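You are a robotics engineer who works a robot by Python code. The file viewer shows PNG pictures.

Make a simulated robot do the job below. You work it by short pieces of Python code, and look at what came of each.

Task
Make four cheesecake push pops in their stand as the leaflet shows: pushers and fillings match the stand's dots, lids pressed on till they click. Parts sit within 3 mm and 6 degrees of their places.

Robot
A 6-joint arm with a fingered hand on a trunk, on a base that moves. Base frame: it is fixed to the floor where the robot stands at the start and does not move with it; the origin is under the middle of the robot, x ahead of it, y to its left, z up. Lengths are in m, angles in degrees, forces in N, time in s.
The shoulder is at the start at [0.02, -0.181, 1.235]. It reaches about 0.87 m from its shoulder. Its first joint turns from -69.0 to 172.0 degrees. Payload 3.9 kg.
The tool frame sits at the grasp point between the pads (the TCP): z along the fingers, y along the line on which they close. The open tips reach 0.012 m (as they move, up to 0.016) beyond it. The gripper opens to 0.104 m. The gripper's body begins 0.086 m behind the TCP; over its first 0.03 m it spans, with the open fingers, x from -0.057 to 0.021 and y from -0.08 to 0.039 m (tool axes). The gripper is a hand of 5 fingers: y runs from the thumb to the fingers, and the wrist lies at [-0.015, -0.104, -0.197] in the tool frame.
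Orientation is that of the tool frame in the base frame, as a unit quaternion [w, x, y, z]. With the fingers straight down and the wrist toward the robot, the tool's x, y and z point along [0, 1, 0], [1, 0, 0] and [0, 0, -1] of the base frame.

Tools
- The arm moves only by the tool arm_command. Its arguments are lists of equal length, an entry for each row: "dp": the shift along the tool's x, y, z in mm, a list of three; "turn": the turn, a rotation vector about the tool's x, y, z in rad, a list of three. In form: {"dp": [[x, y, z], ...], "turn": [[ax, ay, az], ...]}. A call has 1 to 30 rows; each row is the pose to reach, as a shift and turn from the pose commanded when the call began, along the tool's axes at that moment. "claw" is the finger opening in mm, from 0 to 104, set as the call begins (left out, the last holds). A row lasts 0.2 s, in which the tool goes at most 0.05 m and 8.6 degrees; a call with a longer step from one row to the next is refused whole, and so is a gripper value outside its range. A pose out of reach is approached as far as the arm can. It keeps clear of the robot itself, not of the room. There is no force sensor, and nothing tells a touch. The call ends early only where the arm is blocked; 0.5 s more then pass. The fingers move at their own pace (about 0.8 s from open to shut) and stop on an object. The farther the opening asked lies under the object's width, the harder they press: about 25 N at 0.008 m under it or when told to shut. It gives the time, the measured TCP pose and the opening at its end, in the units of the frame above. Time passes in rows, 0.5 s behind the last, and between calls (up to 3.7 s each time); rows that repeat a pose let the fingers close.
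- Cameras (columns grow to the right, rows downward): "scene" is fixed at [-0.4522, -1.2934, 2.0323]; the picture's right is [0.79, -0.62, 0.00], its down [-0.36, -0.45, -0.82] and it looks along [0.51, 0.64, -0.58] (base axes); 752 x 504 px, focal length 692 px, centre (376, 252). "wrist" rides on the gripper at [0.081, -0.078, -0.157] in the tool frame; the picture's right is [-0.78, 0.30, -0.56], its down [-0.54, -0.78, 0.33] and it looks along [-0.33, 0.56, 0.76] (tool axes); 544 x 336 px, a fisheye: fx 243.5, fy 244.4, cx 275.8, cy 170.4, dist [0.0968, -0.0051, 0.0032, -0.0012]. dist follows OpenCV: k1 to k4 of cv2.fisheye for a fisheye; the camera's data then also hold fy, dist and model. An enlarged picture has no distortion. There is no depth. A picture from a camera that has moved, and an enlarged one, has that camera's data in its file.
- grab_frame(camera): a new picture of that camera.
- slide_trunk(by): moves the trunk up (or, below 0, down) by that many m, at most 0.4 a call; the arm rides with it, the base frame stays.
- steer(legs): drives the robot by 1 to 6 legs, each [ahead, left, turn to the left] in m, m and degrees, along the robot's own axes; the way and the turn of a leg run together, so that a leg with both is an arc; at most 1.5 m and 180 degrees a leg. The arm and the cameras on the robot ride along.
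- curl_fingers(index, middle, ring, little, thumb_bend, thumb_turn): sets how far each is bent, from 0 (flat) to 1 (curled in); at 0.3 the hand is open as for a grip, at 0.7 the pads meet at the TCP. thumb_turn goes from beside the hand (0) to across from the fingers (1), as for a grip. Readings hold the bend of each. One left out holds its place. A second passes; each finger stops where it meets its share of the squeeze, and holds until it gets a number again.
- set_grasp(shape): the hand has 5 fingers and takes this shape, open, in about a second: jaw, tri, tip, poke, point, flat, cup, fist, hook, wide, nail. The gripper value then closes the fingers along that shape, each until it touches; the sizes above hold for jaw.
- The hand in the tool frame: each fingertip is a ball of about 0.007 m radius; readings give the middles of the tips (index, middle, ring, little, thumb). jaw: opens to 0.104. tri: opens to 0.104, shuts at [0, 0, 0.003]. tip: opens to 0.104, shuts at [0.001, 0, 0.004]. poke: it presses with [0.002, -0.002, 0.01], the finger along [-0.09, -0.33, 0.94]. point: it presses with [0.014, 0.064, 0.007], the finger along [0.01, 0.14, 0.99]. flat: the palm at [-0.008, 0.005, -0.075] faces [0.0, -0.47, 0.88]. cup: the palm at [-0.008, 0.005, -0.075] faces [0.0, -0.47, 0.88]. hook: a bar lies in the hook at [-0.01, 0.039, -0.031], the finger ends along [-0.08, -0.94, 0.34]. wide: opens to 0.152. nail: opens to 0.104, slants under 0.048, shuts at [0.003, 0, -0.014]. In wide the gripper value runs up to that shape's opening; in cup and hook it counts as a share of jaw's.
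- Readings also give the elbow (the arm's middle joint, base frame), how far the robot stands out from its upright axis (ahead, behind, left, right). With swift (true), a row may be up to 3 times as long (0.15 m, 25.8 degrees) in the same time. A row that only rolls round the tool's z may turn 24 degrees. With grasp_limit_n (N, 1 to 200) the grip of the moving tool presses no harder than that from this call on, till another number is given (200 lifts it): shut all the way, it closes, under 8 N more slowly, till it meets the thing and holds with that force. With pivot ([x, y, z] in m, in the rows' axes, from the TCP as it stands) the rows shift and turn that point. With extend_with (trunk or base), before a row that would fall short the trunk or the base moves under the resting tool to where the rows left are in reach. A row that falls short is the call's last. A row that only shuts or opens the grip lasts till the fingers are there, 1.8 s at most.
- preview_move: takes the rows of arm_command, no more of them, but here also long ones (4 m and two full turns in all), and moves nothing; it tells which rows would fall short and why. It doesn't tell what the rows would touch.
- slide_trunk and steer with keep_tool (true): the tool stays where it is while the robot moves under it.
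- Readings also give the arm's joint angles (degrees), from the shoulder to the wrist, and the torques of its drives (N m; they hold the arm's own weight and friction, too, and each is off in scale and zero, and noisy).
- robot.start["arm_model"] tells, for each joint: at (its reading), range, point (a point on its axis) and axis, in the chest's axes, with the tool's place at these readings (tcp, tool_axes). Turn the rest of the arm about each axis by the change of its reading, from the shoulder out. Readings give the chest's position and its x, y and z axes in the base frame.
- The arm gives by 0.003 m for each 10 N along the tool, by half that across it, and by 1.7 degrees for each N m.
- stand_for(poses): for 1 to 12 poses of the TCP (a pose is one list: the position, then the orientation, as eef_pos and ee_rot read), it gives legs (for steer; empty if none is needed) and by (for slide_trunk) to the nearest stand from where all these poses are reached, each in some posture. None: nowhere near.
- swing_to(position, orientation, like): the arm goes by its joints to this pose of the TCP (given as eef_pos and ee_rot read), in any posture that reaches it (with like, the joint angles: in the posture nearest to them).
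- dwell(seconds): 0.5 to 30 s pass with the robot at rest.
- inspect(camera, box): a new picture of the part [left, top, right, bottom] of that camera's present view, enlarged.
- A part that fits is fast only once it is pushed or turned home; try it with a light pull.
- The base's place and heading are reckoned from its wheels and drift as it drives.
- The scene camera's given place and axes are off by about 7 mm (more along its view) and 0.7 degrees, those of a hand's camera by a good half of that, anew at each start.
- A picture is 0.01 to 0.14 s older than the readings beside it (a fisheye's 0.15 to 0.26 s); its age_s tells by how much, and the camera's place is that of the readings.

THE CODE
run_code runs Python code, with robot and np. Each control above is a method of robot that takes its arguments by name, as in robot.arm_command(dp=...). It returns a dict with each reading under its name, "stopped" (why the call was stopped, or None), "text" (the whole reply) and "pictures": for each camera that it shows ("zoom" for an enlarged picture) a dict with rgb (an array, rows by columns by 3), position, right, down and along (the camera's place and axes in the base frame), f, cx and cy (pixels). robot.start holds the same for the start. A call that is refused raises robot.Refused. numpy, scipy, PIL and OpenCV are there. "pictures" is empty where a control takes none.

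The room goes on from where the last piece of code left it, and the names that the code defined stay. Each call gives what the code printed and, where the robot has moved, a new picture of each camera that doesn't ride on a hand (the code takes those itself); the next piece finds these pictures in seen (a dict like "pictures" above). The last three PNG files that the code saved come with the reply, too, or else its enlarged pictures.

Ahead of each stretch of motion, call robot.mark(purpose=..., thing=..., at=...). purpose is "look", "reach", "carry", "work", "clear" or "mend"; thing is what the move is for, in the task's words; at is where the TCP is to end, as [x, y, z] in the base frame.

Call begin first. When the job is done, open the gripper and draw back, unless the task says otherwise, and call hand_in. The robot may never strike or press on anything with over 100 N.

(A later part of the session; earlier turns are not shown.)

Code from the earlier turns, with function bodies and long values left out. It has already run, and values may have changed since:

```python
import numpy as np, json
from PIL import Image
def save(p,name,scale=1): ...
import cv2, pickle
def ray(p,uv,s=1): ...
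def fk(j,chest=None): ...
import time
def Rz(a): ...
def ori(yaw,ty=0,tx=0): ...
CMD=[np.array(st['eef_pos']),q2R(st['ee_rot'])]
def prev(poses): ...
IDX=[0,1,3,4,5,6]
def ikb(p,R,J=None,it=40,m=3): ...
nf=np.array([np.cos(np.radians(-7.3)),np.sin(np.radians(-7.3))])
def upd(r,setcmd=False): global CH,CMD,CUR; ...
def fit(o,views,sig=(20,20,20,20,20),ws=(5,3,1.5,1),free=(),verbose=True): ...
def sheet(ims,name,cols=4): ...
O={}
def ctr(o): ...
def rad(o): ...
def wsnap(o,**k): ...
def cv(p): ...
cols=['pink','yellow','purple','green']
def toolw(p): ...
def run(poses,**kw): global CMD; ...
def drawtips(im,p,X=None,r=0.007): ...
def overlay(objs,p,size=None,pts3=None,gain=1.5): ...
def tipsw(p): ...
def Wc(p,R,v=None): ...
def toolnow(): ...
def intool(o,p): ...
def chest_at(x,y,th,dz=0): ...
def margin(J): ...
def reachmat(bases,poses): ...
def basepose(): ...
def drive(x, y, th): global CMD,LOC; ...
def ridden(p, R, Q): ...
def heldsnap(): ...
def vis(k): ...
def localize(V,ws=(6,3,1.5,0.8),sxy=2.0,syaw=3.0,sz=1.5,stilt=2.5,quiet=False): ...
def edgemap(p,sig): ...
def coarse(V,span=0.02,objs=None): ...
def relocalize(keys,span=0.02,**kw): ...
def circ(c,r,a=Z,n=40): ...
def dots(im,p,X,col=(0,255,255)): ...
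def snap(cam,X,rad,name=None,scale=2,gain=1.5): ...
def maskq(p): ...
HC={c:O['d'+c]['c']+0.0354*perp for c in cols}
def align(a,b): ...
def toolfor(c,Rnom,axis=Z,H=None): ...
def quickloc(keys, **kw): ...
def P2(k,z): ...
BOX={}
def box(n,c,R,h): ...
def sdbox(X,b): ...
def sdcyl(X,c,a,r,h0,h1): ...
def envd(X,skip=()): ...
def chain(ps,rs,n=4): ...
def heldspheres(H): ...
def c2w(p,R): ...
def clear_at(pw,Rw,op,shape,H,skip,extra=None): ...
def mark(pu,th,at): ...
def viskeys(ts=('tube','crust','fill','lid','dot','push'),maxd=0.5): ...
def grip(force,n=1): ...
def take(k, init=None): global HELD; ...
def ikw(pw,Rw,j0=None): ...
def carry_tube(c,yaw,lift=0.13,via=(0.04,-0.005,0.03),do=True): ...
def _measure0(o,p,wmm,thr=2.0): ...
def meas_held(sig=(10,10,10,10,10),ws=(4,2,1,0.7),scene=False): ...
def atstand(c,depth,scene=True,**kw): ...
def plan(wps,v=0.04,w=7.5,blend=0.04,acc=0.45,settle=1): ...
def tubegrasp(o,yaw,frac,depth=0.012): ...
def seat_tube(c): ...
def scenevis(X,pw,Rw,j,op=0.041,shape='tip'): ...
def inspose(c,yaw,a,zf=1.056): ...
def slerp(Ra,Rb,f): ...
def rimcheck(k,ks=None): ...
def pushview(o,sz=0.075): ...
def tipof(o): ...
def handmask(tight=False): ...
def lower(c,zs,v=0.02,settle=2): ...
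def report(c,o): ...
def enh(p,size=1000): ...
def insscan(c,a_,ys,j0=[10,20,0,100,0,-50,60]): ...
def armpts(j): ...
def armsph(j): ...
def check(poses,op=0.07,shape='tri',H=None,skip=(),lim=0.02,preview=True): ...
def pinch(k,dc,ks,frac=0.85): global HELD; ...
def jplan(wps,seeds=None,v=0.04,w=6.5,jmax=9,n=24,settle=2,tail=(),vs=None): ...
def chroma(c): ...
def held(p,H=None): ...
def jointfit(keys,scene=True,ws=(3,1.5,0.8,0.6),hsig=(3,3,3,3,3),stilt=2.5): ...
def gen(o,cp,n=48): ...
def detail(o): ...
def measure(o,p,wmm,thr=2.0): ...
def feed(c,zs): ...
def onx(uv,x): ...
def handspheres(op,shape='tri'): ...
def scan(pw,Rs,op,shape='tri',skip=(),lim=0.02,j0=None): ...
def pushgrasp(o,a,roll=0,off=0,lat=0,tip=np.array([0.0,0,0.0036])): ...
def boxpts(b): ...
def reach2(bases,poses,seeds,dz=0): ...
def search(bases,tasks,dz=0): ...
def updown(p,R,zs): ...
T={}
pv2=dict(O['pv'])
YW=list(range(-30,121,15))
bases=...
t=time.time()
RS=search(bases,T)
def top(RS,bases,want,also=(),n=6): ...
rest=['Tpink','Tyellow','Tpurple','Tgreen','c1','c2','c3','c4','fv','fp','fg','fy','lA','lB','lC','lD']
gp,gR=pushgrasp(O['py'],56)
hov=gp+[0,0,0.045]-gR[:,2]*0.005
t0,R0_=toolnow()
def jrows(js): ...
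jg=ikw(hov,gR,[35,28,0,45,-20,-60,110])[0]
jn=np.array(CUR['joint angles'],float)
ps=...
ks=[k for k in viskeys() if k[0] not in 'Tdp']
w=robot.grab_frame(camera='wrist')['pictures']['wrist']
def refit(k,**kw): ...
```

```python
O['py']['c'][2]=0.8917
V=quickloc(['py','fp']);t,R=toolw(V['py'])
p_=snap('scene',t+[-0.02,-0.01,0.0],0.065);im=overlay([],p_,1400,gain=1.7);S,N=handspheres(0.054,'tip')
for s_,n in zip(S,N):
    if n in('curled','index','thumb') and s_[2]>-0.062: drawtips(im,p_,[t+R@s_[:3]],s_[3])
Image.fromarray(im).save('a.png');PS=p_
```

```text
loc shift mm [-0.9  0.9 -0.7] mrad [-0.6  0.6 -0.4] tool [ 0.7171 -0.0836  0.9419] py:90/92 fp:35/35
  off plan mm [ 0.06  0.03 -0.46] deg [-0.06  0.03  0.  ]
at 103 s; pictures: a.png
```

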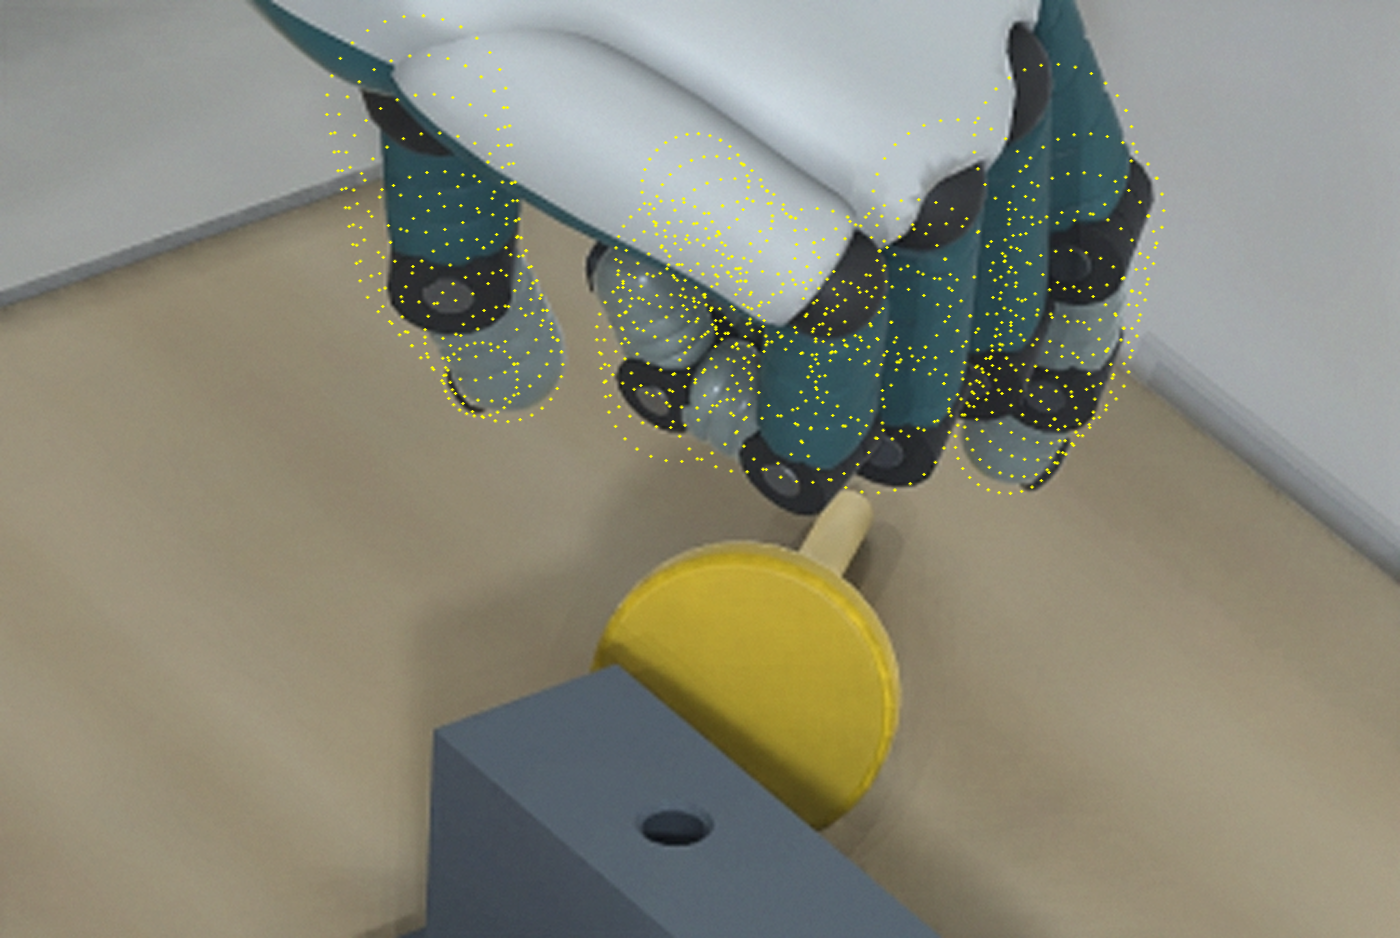

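```python
s_=1400/PS['rgb'].shape[1]
def onx2(uv,x):
    o,d=ray(cv(PS),uv,s_);o=R.T@(o-t);d=R.T@d;return o+d*(x-o[0])/d[0]
for x in(-0.046,-0.05,-0.054): print(x,onx2((785,482),x)*1e3,onx2((652,400),x+0.003)*1e3,onx2((885,455),x+0.016)*1e3)
for x in(-0.048,-0.052):
  hub=onx2((785,482),x)
  for a_,r_ in[(56,0),(60,0),(60,8),(60,-8),(64,0)]:
    p_,R_=pushgrasp(O['py'],a_,r_);P=circ(hub,0.0068,np.array([1.,0,0]),16);d=sdbox(p_+P@R_.T,BOX['highbar']).min();j,e=ikw(p_,R_);print(x,a_,r_,round(d*1000,1),np.round(j[IDX]),round(e,1))
print(prev([Wc(*pushgrasp(O['py'],60))]))
```

```text
-0.046 [-46.      13.0734 -37.1121] [-43.      -5.0801 -46.42  ] [-30.      23.2799 -25.8621]
-0.05 [-50.      13.8925 -42.0552] [-47.      -4.2031 -51.3202] [-34.      24.055  -30.7774]
-0.054 [-54.      14.7117 -46.9984] [-51.      -3.3261 -56.2204] [-38.      24.8301 -35.6928]
-0.048 56 0 1.7 [ 43.  27.  27. -21. -60. 106.] 0.0
-0.048 60 0 5.6 [ 54.  26.   9. -26. -55. 106.] 0.0
-0.048 60 8 3.7 [ 56.  28.   8. -17. -55. 102.] 3.2
-0.048 60 -8 7.3 [ 49.  25.  15. -34. -57. 109.] 0.0
-0.048 64 0 9.4 [ 56.  26.   6. -27. -55. 104.] 7.7
-0.052 56 0 5.2 [ 43.  27.  27. -21. -60. 106.] 0.0
-0.052 60 0 9.5 [ 54.  26.   9. -26. -55. 106.] 0.0
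-0.052 60 8 7.5 [ 56.  28.   8. -17. -55. 102.] 3.2
-0.052 60 -8 11.3 [ 49.  25.  15. -34. -57. 109.] 0.0
-0.052 64 0 13.6 [ 56.  26.   6. -27. -55. 104.] 7.7
every row is in reach
fingertips at the last pose, as now bent (base frame): [[0.737, -0.097, 0.89], [0.698, -0.08, 0.937], [0.682, -0.087, 0.941], [0.672, -0.094, 0.945], [0.696, -0.042, 0.891]]
at 103 s; pictures: scene
```

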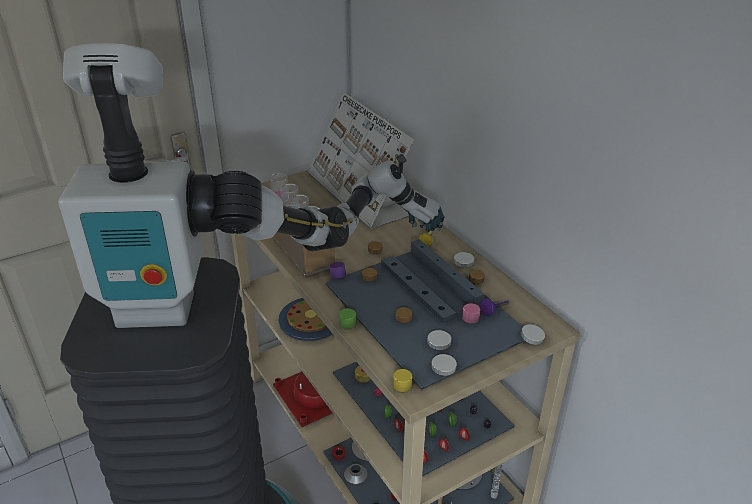

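```python
_hs=handspheres
def handspheres(op,shape='tri'):
    S,N=_hs(op,shape);return np.r_[S,[[-0.043,0.014,-0.042,0.0098],[-0.027,0.024,-0.033,0.0098]]],N+['curled']*2
gp,gR=pushgrasp(O['py'],58.5,-8,0.0005)
ps=plan([Wc(gp+[0,0,0.014],gR),Wc(gp,gR,0.009)],v=0.018,settle=2);check(ps,0.054,'tip');run(ps)
V,dc=rimcheck('py',['py'])
```

```text
rows 7 ik err 0.0 margin 1 max step [2. 2. 6. 6. 4. 2.] end [ 45.  25.  21. -33. -58. 109.]
  near: {'table': '15mm thumb r4', 'highbar': '7mm curled r4', 'py': '6mm thumb r3'}
   every row is in reach
t 105.0 tcp [ 0.7156 -0.0694  0.8942] err mm [ 1.1  0.4 -1.2] deg [-0.29  0.34  0.18] open 0.0543 J [46.5, 24.9, 0.0, 18.7, -33.6, -56.9, 109.1] stopped None
loc shift mm [ 1.3 -0.6  0.1] mrad [ 0.4 -0.4  1.4] tool [ 0.7169 -0.0829  0.8942] py:97/103
  off plan mm [ 0.18  0.7  -0.37] deg [-0.18 -0.2   0.13]
tips rel. disc middle (axial, across, up) mm [[1.2, 33.4, -0.6], [0.9, -35.6, 1.3]]
at 105 s; pictures: scene, b.png
```

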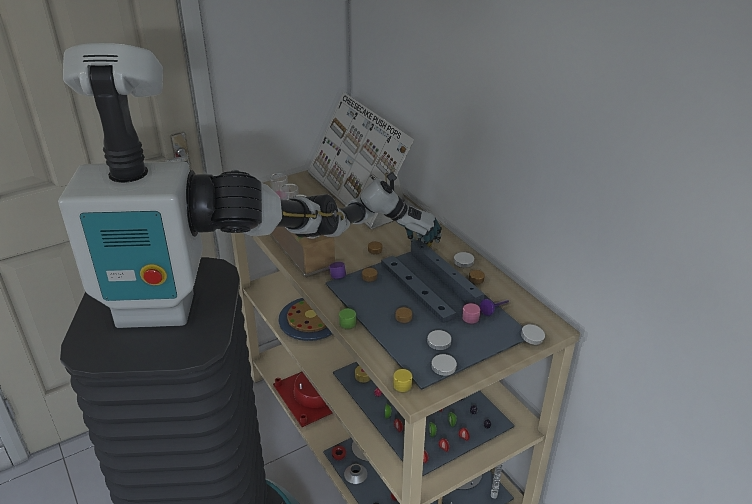

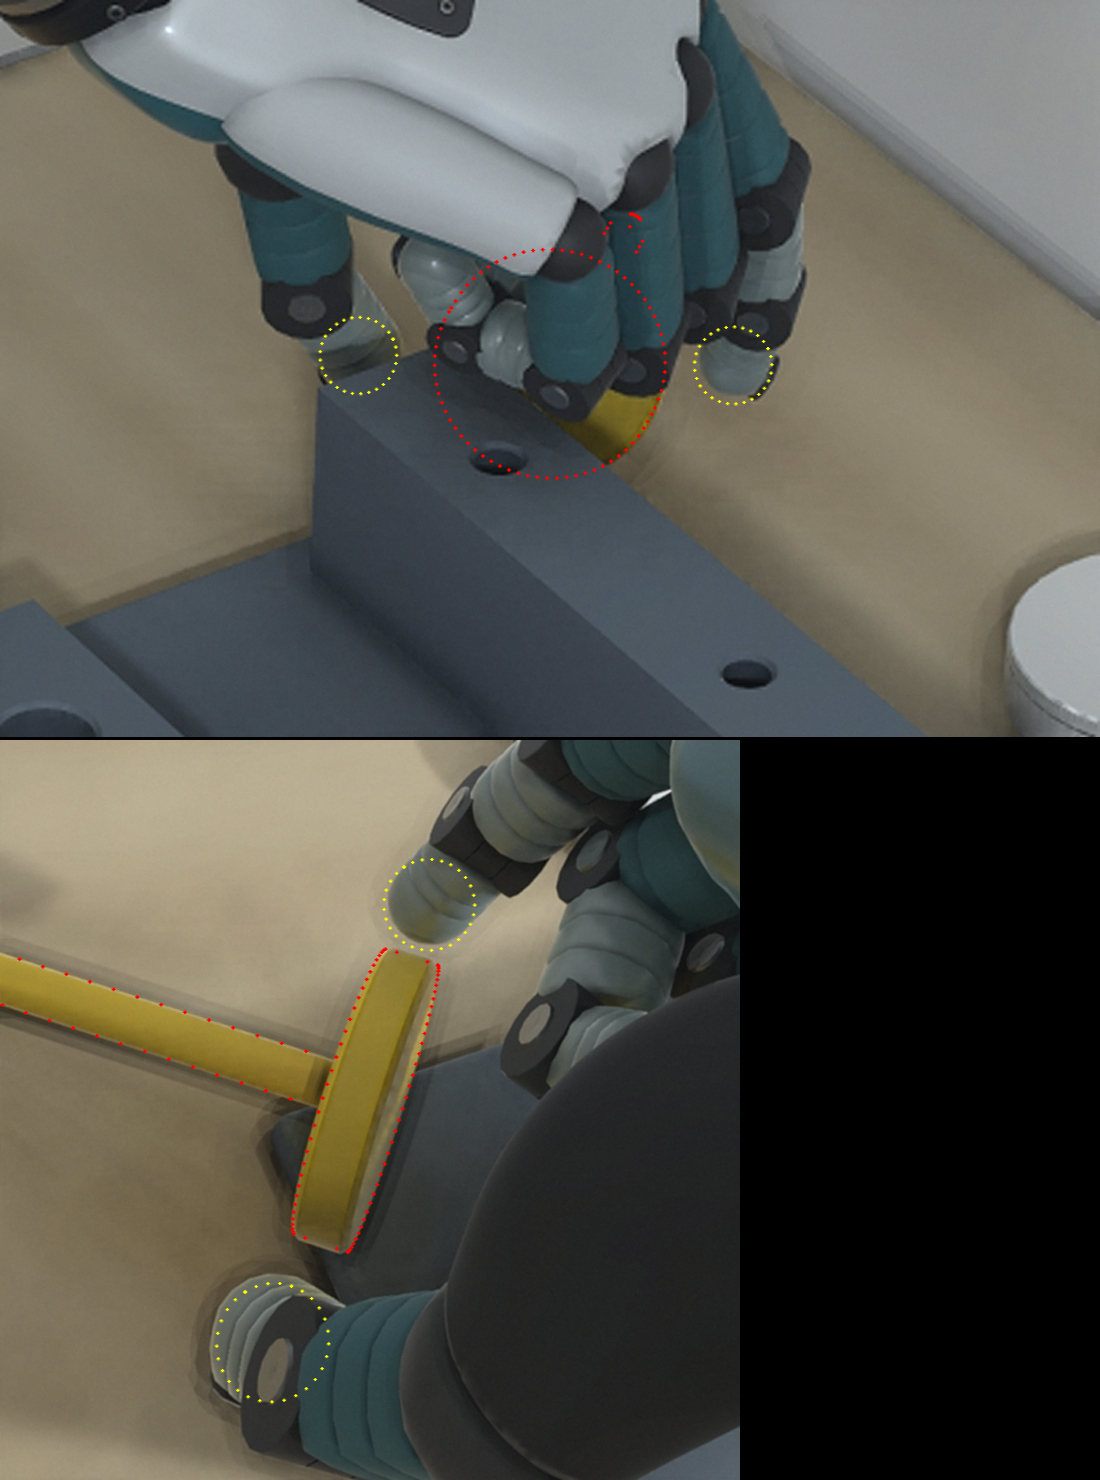

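```python
t0,R0_=toolnow();q=Wc(t0+dc*0.5,R0_)
run([q,q,q],claw=0,grasp_limit_n=6);print(CUR['fingertips'][0],CUR['fingertips'][4])
V=quickloc(['py'])
t,R=toolnow();o=O.pop('py');HELD=dict(t='push',c=R.T@(o['c']-t),a=R.T@o['a'],k='py',col='yellow')
o,ph=meas_held();pushview(o)
t0,R0_=toolnow();tc_=O['Tyellow']['c'];pe=toolfor(np.r_[tc_[:2],1.152],ori(27,-58.5))
ps=jplan([Wc(t0+[-0.002,0,0.055],R0_,0.025),Wc(np.array([0.60,0.06,1.10]),slerp(R0_,pe[1],0.62)),Wc(pe[0]+[0.035,-0.008,0.005],pe[1]),Wc(*pe,0.02)],seeds=[None,[45,5,0,55,-50,-80,50],[52,-15,0,50,-74,-92,10],None]);check(ps,0.041,'tip',H=HELD,lim=0.04);
```

```text
t 107.0 tcp [ 0.7164 -0.0705  0.8942] err mm [ 2.   0.1 -1.3] deg [-0.29  0.34  0.18] open 0.0376 J [45.9, 25.0, 0.0, 19.8, -33.1, -57.4, 108.7] stopped None
[0.0012, 0.0241, 0.0039] [0.0006, -0.028, 0.003]
loc shift mm [-0.1 -1.3  0.9] mrad [-0.4 -0.5 -1.4] tool [ 0.7173 -0.0852  0.8943] py:81/81
  off plan mm [ 0.52 -1.54  0.12] deg [ 0.1  -0.08 -0.03]
held [ 0.7149 -0.086   0.8914] axis [-0.765 -0.576  0.288] inl ['81/104 0.05'] {}
held in tool [-2.91 -1.33  2.07] [-0.8512  0.0025 -0.5249]
tips rel. disc (axial, across, other) [[0.6, 25.4, -0.6], [-0.3, -26.7, -1.1]] a angle 58.3
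rows 24 ik err 0.0 margin -0 max step [3. 4. 8. 4. 5. 7.] end [ 53. -17.  48. -76. -93.   8.]
  near: {'table': '5mm held r0', 'mat': '6mm held r0', 'highbar': '11mm curled r0', 'Tyellow': '17mm held r21'}
   every row is in reach
at 107 s; pictures: scene, b.png
```

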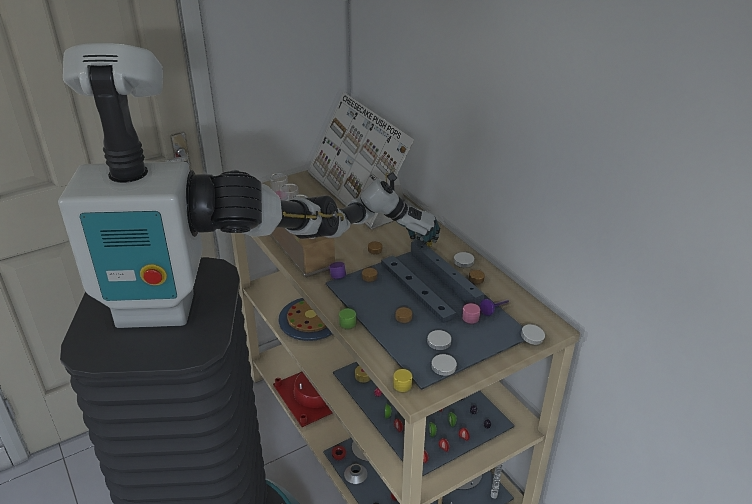

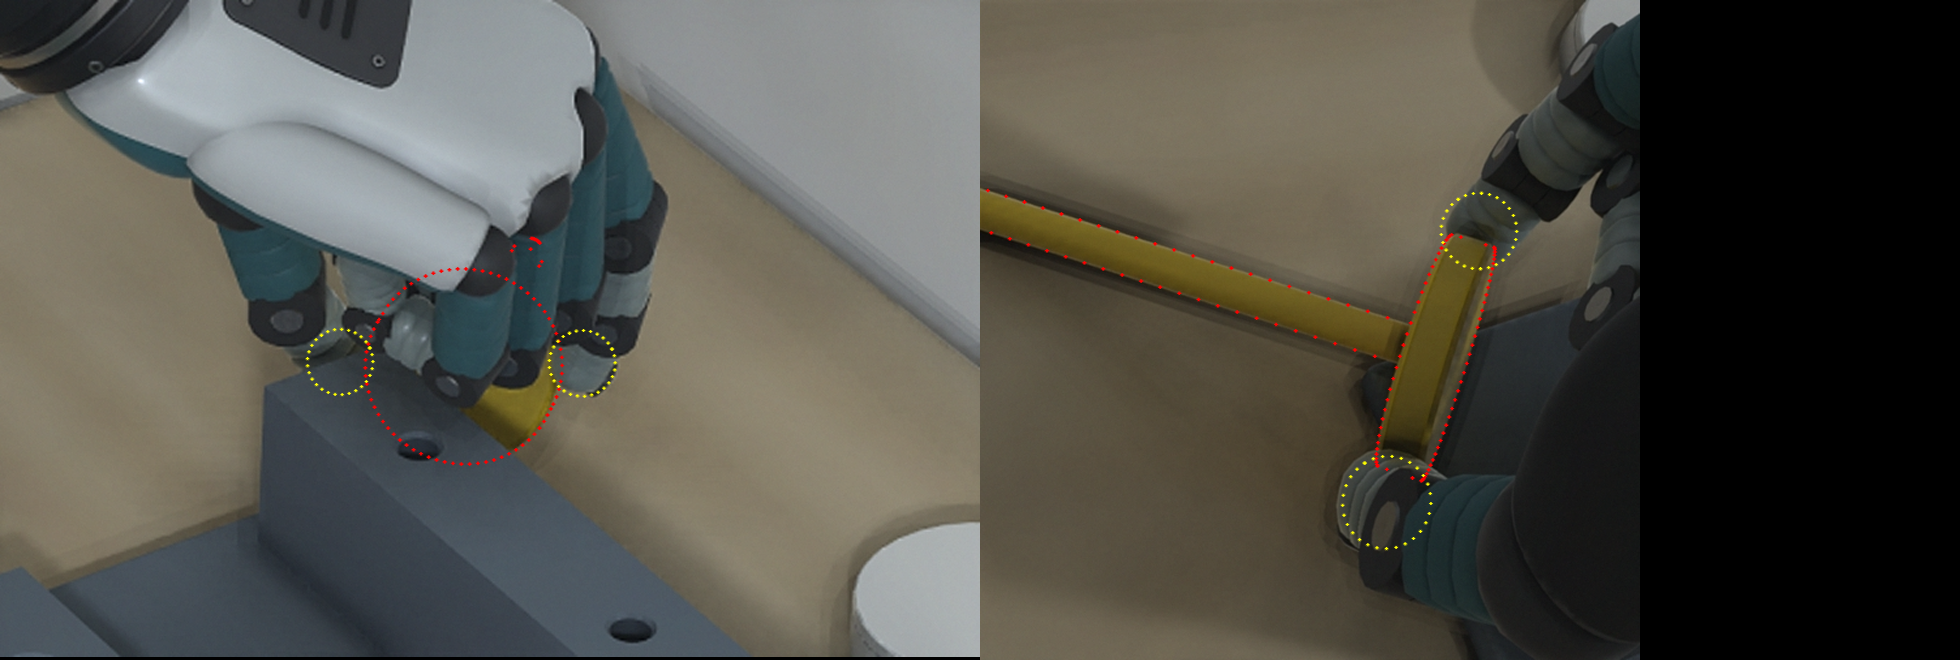

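```python
low=toolfor(np.r_[tc_[:2],1.076],pe[1])
ps=jplan([Wc(t0+[-0.002,0,0.055],R0_,0.025),Wc(np.array([0.60,0.06,1.10]),slerp(R0_,pe[1],0.62)),Wc(pe[0]+[0.035,-0.008,0.008],pe[1]),Wc(*pe,0.02)],seeds=[None,[45,5,0,55,-50,-80,50],[52,-15,0,50,-74,-92,10],None],tail=[Wc(*low,0.022)]);check(ps,0.041,'tip',H=HELD,lim=0.02)
mark('carry','yellow pusher into its tube',np.r_[tc_[:2],1.055]);run(ps)
w=robot.grab_frame(camera='wrist')['pictures']['wrist'];save(w,'w.png',2)
ks=[k for k in viskeys(maxd=0.45)];print(ks)
o,V=jointfit(ks,hsig=(2,2,2,2,2),ws=(3,2,1,0.6));report('yellow',o)
def detail2(o):
    ims=[]
    for p in(snap('scene',tipof(o)+[0,0,0.01],0.02),snap('wrist',tipof(o)+[0,0,0.01],0.035)):
        im=overlay([o],p,800,gain=1.8);M=measure(o,p,1.5);s=im.shape[1]/p['rgb'].shape[1]
        if M:
            for u in M['m']*s: cv2.circle(im,(int(u[0]),int(u[1])),2,(0,255,255),-1)
        ims.append(im)
    sheet(ims,'a.png',2)
detail2(o)
```

```text
rows 28 ik err 0.0 margin -0 max step [3. 3. 8. 3. 5. 7.] end [ 49. -16.  42. -76. -89.  18.]
  near: {'table': '5mm held r0', 'mat': '6mm held r0', 'highbar': '11mm curled r0', 'stand': '13mm held r25', 'Tyellow': '-29mm held r23'}
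   every row is in reach
t 113.3 tcp [0.433  0.2108 1.0754] err mm [-0.2  0.  -0.4] deg [-0.02  0.04  0.16] open 0.037 J [48.3, -16.0, 0.0, 42.9, -76.0, -88.8, 17.7] stopped None
['fv', 'dpink', 'dyellow', 'dpurple', 'dgreen', 'Tpink', 'Tyellow', 'Tpurple', 'Tgreen']
  off plan mm [-2.8  -1.44  2.94] deg [ 0.03 -0.17 -0.22]
joint: tool [0.4376 0.1989 1.0775] dpink:24/24(0.08) dyellow:24/24(0.04) dpurple:24/24(0.03) dgreen:24/24(0.02) Tpink:79/80(0.08) Tyellow:85/92(0.12) Tpurple:91/95(0.13) Tgreen:78/81(0.08) held:79/79(0.06) held:68/81(0.13)
  held in tool [-3.9  -1.04  3.07] [-0.8491  0.006  -0.5283] world axis [-0.0016  0.0049  1.    ]
tip - tube [ -1.75  -3.03 -55.79] face [-1.9  -2.56 39.41]
at 113 s; pictures: scene, w.png, a.png
```

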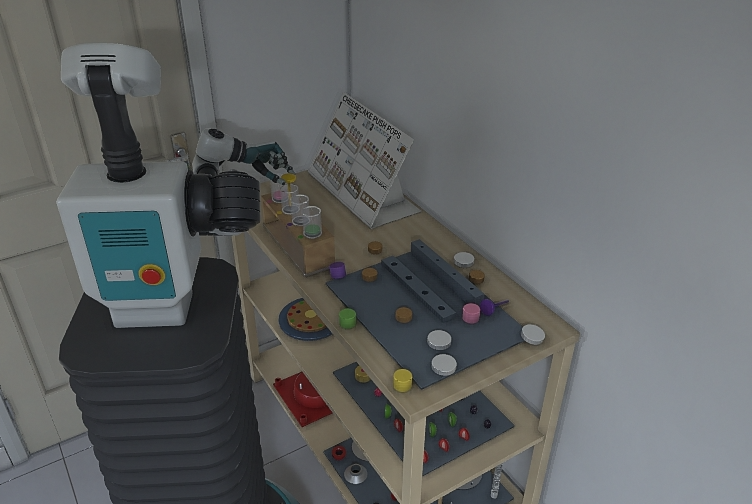

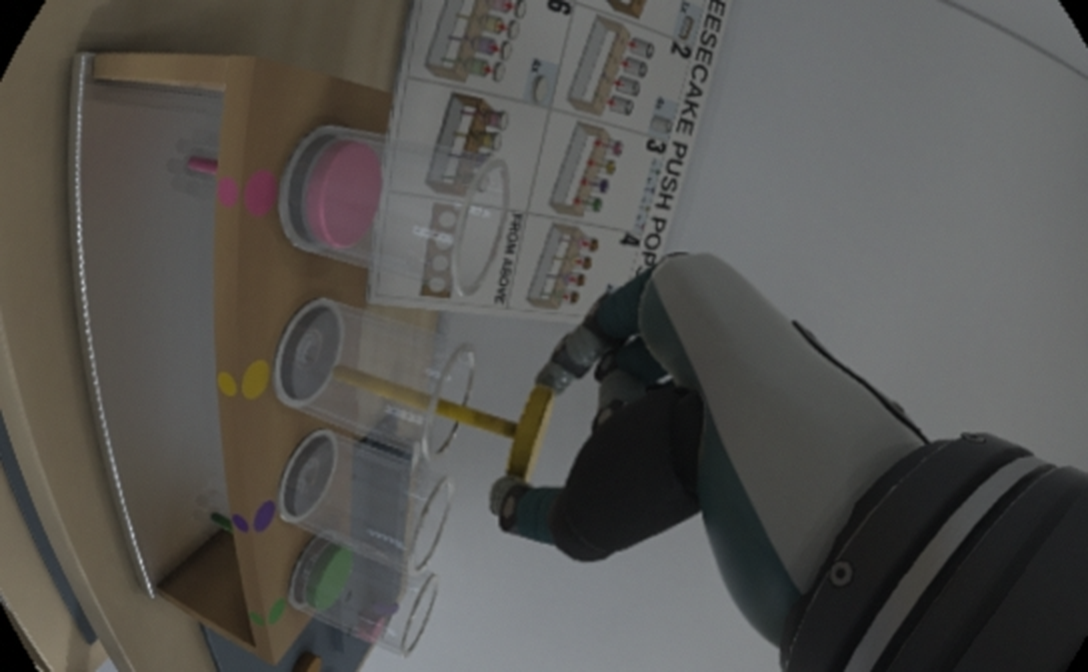

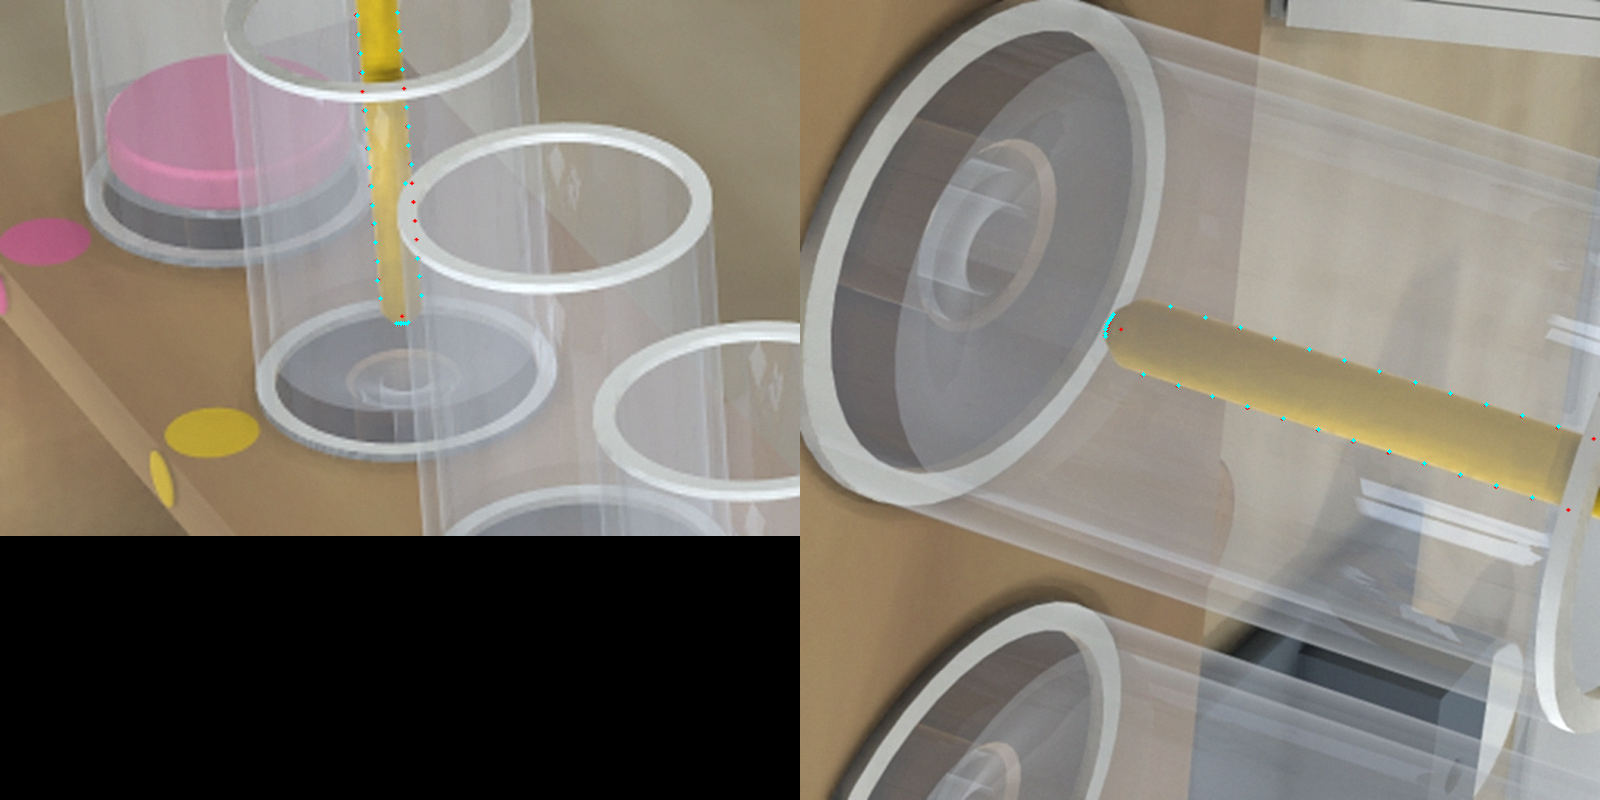

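```python
def aim(c,o,ztip,gain=0.8,rows=3,settle=2):
    # shift (no turn) so that the tip goes towards the bore, ending with the tip at ztip below the top ring
    d=O['T'+c]['c']-tipof(o);t0,R0_=toolnow();s=np.r_[d[:2]*gain,0];dz=d[2]-ztip
    fs=np.linspace(0,1,rows+1)[1:];ps=[Wc(t0+s*min(1,f*rows/ max(1,rows-2) if rows>2 else 1)+[0,0,dz*f],R0_) for f in fs];run(ps+[ps[-1]]*settle)
aim('yellow',o,0.0655,0.85)
o,V=jointfit(ks,hsig=(1,1,1,1,1),ws=(2,1,0.6));report('yellow',o);detail2(o)
```

```text
t 114.6 tcp [0.4348 0.212  1.0638] err mm [ 0.1 -1.4 -2.2] deg [-0.05 -0.01  0.11] open 0.0363 J [48.9, -15.7, 0.0, 40.0, -75.7, -88.1, 19.9] stopped None
  off plan mm [ 1.3   1.41 -0.98] deg [ 0.   -0.06 -0.02]
joint: tool [0.4404 0.2028 1.0668] dpink:24/24(0.07) dyellow:24/24(0.05) dpurple:24/24(0.04) dgreen:24/24(0.03) Tpink:74/77(0.05) Tyellow:84/90(0.12) Tpurple:94/96(0.12) Tgreen:77/85(0.07) held:82/82(0.08) held:69/73(0.11)
  held in tool [-3.29 -0.83  3.18] [-0.8521 -0.0233 -0.5229] world axis [-0.0258 -0.0138  0.9996]
tip - tube [  3.47   3.01 -67.04] face [ 1.02  1.7  28.12]
at 115 s; pictures: scene, a.png
```

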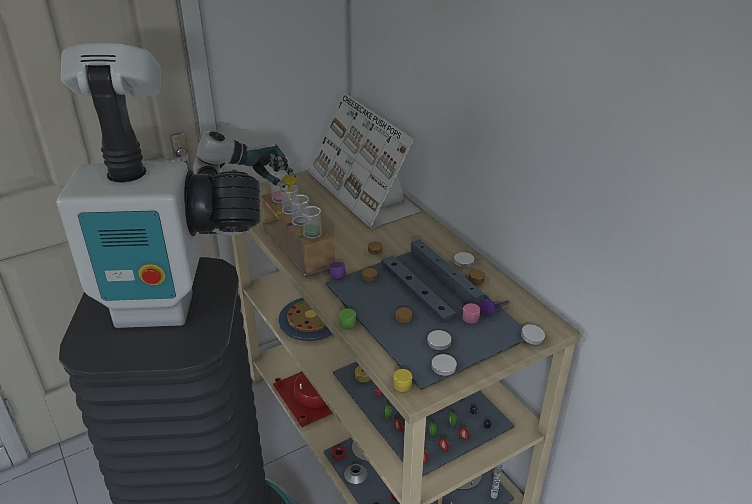

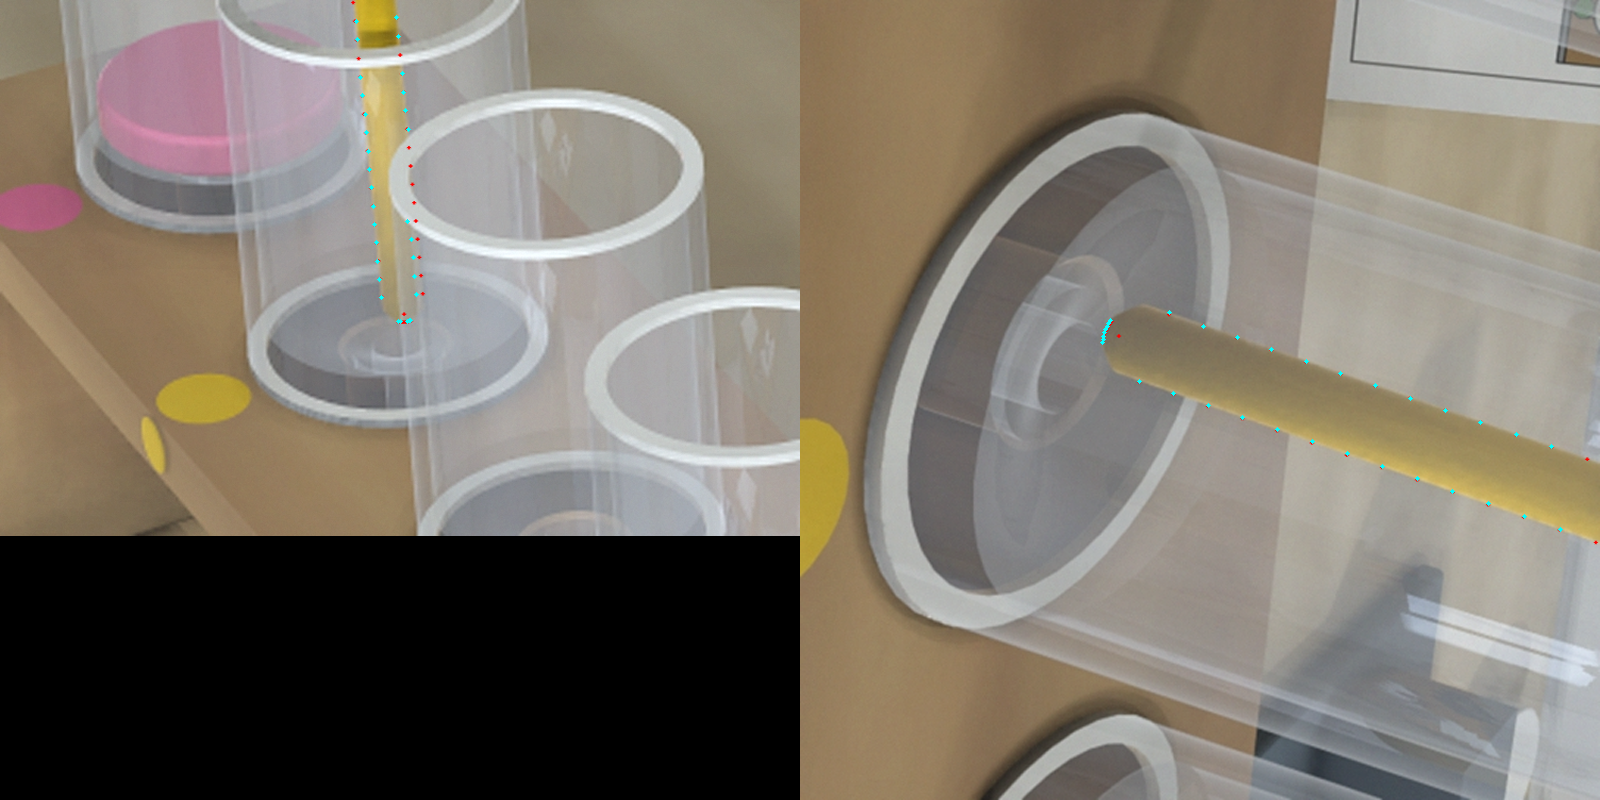

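```python
import inspect as _i
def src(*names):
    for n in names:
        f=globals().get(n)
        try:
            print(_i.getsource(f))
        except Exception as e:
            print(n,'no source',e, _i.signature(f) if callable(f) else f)
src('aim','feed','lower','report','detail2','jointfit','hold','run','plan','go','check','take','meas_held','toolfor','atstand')
print(ks, HELD, CMD, CUR)
```

```text
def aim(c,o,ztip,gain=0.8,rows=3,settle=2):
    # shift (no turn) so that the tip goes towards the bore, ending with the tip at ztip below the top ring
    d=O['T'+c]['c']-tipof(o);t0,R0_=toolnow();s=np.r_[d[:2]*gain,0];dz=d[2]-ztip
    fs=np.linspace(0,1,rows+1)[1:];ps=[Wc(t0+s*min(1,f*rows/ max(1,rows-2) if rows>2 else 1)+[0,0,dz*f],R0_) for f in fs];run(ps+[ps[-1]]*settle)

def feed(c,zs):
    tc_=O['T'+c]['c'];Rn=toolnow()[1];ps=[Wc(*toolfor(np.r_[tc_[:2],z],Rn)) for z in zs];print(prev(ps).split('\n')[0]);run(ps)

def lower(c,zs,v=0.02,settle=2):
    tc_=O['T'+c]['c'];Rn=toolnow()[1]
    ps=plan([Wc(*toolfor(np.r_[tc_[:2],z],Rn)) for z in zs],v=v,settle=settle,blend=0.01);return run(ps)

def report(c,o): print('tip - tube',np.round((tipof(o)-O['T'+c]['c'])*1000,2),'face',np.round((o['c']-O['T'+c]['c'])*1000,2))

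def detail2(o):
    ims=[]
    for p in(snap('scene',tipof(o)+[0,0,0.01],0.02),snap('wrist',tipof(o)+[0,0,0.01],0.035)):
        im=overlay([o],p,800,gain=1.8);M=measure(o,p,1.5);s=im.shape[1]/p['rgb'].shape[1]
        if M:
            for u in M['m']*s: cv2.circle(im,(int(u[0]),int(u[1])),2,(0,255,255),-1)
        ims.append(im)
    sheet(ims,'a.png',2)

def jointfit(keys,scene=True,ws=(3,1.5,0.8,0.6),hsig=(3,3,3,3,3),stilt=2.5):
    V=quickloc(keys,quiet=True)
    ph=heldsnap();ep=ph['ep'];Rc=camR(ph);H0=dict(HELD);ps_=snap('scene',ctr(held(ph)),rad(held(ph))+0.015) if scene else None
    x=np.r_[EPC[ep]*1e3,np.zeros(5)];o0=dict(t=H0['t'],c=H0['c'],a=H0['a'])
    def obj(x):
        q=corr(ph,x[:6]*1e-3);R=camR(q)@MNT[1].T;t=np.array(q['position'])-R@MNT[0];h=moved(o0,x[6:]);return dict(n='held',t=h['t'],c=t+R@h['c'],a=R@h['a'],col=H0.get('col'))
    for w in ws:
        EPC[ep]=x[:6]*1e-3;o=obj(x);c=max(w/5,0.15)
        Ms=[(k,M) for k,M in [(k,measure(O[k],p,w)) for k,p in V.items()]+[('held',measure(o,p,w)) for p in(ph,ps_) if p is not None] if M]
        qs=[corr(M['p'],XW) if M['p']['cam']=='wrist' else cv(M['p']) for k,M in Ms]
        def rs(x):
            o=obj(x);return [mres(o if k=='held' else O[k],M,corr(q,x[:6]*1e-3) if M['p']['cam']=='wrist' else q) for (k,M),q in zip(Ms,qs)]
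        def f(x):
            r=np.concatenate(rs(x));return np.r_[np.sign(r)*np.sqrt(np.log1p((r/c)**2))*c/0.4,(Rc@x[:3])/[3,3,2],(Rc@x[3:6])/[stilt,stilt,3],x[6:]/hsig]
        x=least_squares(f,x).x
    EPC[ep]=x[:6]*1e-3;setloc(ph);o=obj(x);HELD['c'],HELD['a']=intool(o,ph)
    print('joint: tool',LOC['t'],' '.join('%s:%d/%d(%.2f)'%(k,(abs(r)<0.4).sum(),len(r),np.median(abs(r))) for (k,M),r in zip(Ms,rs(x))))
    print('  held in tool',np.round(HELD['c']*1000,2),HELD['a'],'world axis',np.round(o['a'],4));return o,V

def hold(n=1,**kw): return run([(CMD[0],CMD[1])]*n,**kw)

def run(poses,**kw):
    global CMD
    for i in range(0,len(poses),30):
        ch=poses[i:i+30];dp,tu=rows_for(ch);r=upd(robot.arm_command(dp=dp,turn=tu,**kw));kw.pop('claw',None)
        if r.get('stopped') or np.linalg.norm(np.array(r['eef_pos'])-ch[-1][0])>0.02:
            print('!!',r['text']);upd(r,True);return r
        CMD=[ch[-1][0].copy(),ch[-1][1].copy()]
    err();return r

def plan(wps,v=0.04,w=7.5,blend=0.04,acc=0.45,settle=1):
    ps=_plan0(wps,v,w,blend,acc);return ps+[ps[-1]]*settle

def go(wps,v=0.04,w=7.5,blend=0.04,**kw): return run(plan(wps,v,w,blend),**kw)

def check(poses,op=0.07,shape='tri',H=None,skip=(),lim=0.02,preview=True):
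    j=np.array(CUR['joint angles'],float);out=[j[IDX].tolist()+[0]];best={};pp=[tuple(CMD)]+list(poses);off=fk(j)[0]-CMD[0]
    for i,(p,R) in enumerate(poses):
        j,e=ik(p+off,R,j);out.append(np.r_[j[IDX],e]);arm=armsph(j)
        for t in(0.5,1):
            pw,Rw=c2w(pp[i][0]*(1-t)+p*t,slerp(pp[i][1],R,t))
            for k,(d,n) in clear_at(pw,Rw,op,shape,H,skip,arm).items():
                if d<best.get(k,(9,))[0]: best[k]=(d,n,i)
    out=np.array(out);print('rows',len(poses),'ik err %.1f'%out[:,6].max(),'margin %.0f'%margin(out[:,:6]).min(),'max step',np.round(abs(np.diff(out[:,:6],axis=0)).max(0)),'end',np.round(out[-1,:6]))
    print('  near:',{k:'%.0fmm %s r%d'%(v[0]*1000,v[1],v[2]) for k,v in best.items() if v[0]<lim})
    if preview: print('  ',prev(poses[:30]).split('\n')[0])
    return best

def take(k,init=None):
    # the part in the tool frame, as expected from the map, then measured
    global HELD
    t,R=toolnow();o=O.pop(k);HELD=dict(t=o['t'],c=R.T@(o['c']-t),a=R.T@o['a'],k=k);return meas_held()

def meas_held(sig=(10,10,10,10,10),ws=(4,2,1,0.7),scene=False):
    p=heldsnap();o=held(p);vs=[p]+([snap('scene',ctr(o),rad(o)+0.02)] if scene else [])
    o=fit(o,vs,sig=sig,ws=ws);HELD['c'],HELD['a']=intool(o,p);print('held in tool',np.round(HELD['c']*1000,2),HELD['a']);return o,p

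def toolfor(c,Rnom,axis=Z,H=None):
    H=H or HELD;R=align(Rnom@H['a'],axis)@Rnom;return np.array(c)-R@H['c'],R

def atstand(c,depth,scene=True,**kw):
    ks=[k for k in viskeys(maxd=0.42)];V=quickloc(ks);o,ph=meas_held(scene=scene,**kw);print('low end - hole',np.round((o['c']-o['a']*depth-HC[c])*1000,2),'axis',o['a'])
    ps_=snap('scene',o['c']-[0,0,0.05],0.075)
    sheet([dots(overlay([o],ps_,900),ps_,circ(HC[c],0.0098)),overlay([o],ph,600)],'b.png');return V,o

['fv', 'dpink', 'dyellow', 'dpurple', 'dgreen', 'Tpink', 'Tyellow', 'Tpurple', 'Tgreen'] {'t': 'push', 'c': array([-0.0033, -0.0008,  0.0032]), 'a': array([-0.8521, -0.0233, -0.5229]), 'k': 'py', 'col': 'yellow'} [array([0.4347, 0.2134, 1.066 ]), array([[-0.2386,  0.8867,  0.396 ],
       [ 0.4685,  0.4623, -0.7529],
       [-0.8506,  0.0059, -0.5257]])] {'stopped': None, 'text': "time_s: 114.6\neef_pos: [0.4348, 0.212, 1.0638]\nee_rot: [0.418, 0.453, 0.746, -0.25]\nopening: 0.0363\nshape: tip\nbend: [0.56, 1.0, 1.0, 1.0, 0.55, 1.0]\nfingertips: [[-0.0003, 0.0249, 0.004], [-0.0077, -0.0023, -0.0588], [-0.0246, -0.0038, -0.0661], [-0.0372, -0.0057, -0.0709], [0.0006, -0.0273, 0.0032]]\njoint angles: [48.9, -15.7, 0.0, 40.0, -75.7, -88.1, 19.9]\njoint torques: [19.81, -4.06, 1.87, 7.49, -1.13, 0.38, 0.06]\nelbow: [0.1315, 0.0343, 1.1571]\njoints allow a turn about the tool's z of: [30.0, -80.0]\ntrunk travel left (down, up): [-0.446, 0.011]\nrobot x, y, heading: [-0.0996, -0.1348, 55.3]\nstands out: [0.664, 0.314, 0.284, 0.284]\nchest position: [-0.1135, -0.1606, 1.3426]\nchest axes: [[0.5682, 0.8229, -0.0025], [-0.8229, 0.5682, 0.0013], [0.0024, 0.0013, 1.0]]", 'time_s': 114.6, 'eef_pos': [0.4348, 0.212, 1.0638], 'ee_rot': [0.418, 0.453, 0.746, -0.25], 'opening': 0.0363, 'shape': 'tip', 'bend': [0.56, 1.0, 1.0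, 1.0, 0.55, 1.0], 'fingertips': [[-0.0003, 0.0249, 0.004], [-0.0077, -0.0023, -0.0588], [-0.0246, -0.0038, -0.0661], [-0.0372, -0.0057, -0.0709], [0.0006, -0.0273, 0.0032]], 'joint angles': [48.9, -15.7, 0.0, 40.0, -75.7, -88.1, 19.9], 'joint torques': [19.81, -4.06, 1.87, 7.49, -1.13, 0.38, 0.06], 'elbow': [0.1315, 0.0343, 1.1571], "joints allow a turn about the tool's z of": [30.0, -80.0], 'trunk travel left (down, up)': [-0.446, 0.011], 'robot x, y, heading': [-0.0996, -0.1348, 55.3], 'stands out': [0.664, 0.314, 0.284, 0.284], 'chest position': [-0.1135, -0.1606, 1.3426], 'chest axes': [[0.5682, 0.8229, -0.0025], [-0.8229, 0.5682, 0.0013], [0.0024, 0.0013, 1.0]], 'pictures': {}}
at 115 s; pictures: none, as the robot has not moved
```

```python
mark('carry','yellow pusher',O['Tyellow']['c']+[0,0,0.016])
t0,R0_=toolnow()
ps=[Wc(t0+np.array([-0.0004,-0.0005,0.0015]),R0_),Wc(t0+np.array([-0.0008,-0.001,0.0025]),R0_)]
# keep relative to the command
base=Wc(t0,R0_);ps=[(CMD[0]+(p-base[0]),CMD[1]) for p,R in ps]
run(ps+[ps[-1]]*2)
o,V=jointfit(ks,hsig=(1.5,)*5,ws=(2,1,0.6));report('yellow',o);detail2(o)
```

```text
t 115.5 tcp [0.4346 0.2112 1.0681] err mm [ 0.7 -1.2 -0.4] deg [-0.05 -0.01  0.11] open 0.0374 J [48.5, -15.8, 0.0, 41.4, -75.9, -88.3, 19.0] stopped None
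  off plan mm [-0.38 -1.    0.29] deg [-0.02  0.01  0.01]
joint: tool [0.4393 0.2008 1.0696] dpink:24/24(0.06) dyellow:24/24(0.03) dpurple:24/24(0.05) dgreen:24/24(0.03) Tpink:78/79(0.06) Tyellow:87/91(0.10) Tpurple:93/96(0.08) Tgreen:80/85(0.09) held:82/82(0.06) held:73/83(0.13)
  held in tool [-3.88 -0.92  2.84] [-0.8492  0.0032 -0.528 ] world axis [-0.0041  0.0037  1.    ]
tip - tube [  0.21  -0.74 -63.63] face [-0.18 -0.38 31.57]
at 116 s; pictures: scene, a.png
```

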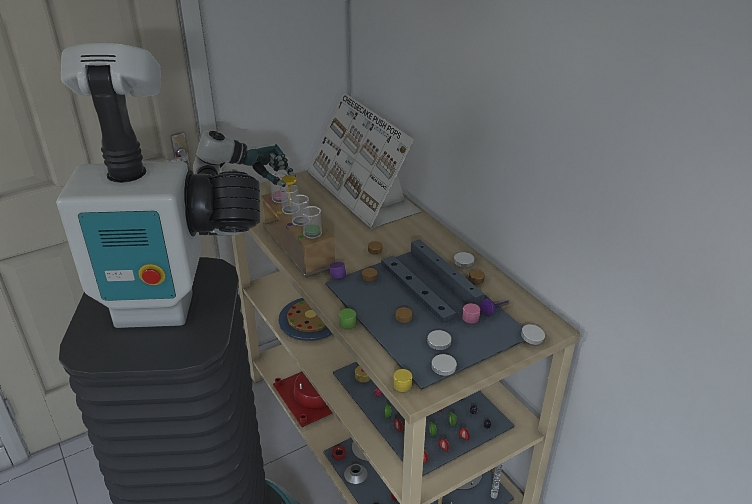

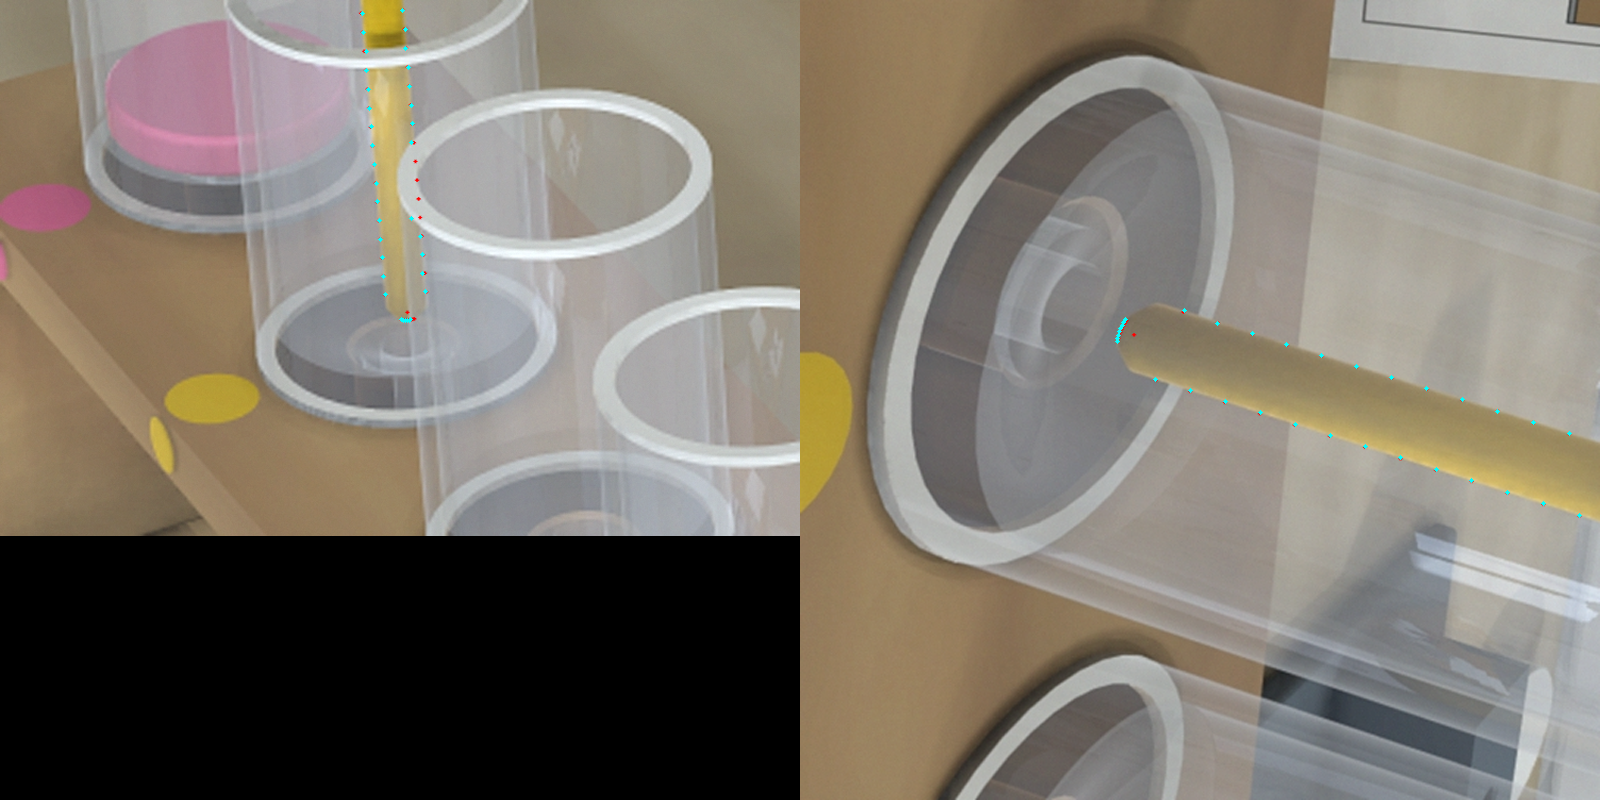

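```python
def rel(ds,settle=2,**kw):
    # world shifts from the present command, no turn
    t0,R0_=toolnow();b=Wc(t0,R0_)[0];ps=[(CMD[0]+(Wc(t0+np.array(d),R0_)[0]-b),CMD[1].copy()) for d in ds]
    return run(ps+[ps[-1]]*settle,**kw)
rel([[-0.0001,0.0001,-0.003],[-0.0002,0.0002,-0.0065],[-0.0002,0.0002,-0.0105],[-0.0002,0.0002,-0.0145]])
o,V=jointfit(ks,hsig=(1.5,)*5,ws=(2,1,0.6));report('yellow',o);detail2(o)
```

```text
t 116.8 tcp [0.4337 0.2127 1.0536] err mm [ 0.   0.1 -0.4] deg [-0.05 -0.01  0.11] open 0.0374 J [48.2, -15.6, 0.0, 39.1, -75.9, -87.5, 21.5] stopped None
  off plan mm [ 0.38 -0.15  0.08] deg [ 0.03 -0.07 -0.  ]
joint: tool [0.4395 0.2008 1.0551] dpink:24/24(0.06) dyellow:24/24(0.05) dpurple:24/24(0.05) dgreen:24/24(0.03) Tpink:75/78(0.07) Tyellow:87/93(0.13) Tpurple:87/89(0.08) Tgreen:74/84(0.08) held:55/70(0.07) held:51/72(0.13)
  held in tool [-3.73 -0.97  3.04] [-0.8529  0.0047 -0.522 ] world axis [-0.0008 -0.0025  1.    ]
tip - tube [  0.09  -0.23 -78.3 ] face [ 0.02 -0.46 16.9 ]
at 117 s; pictures: scene, a.png
```

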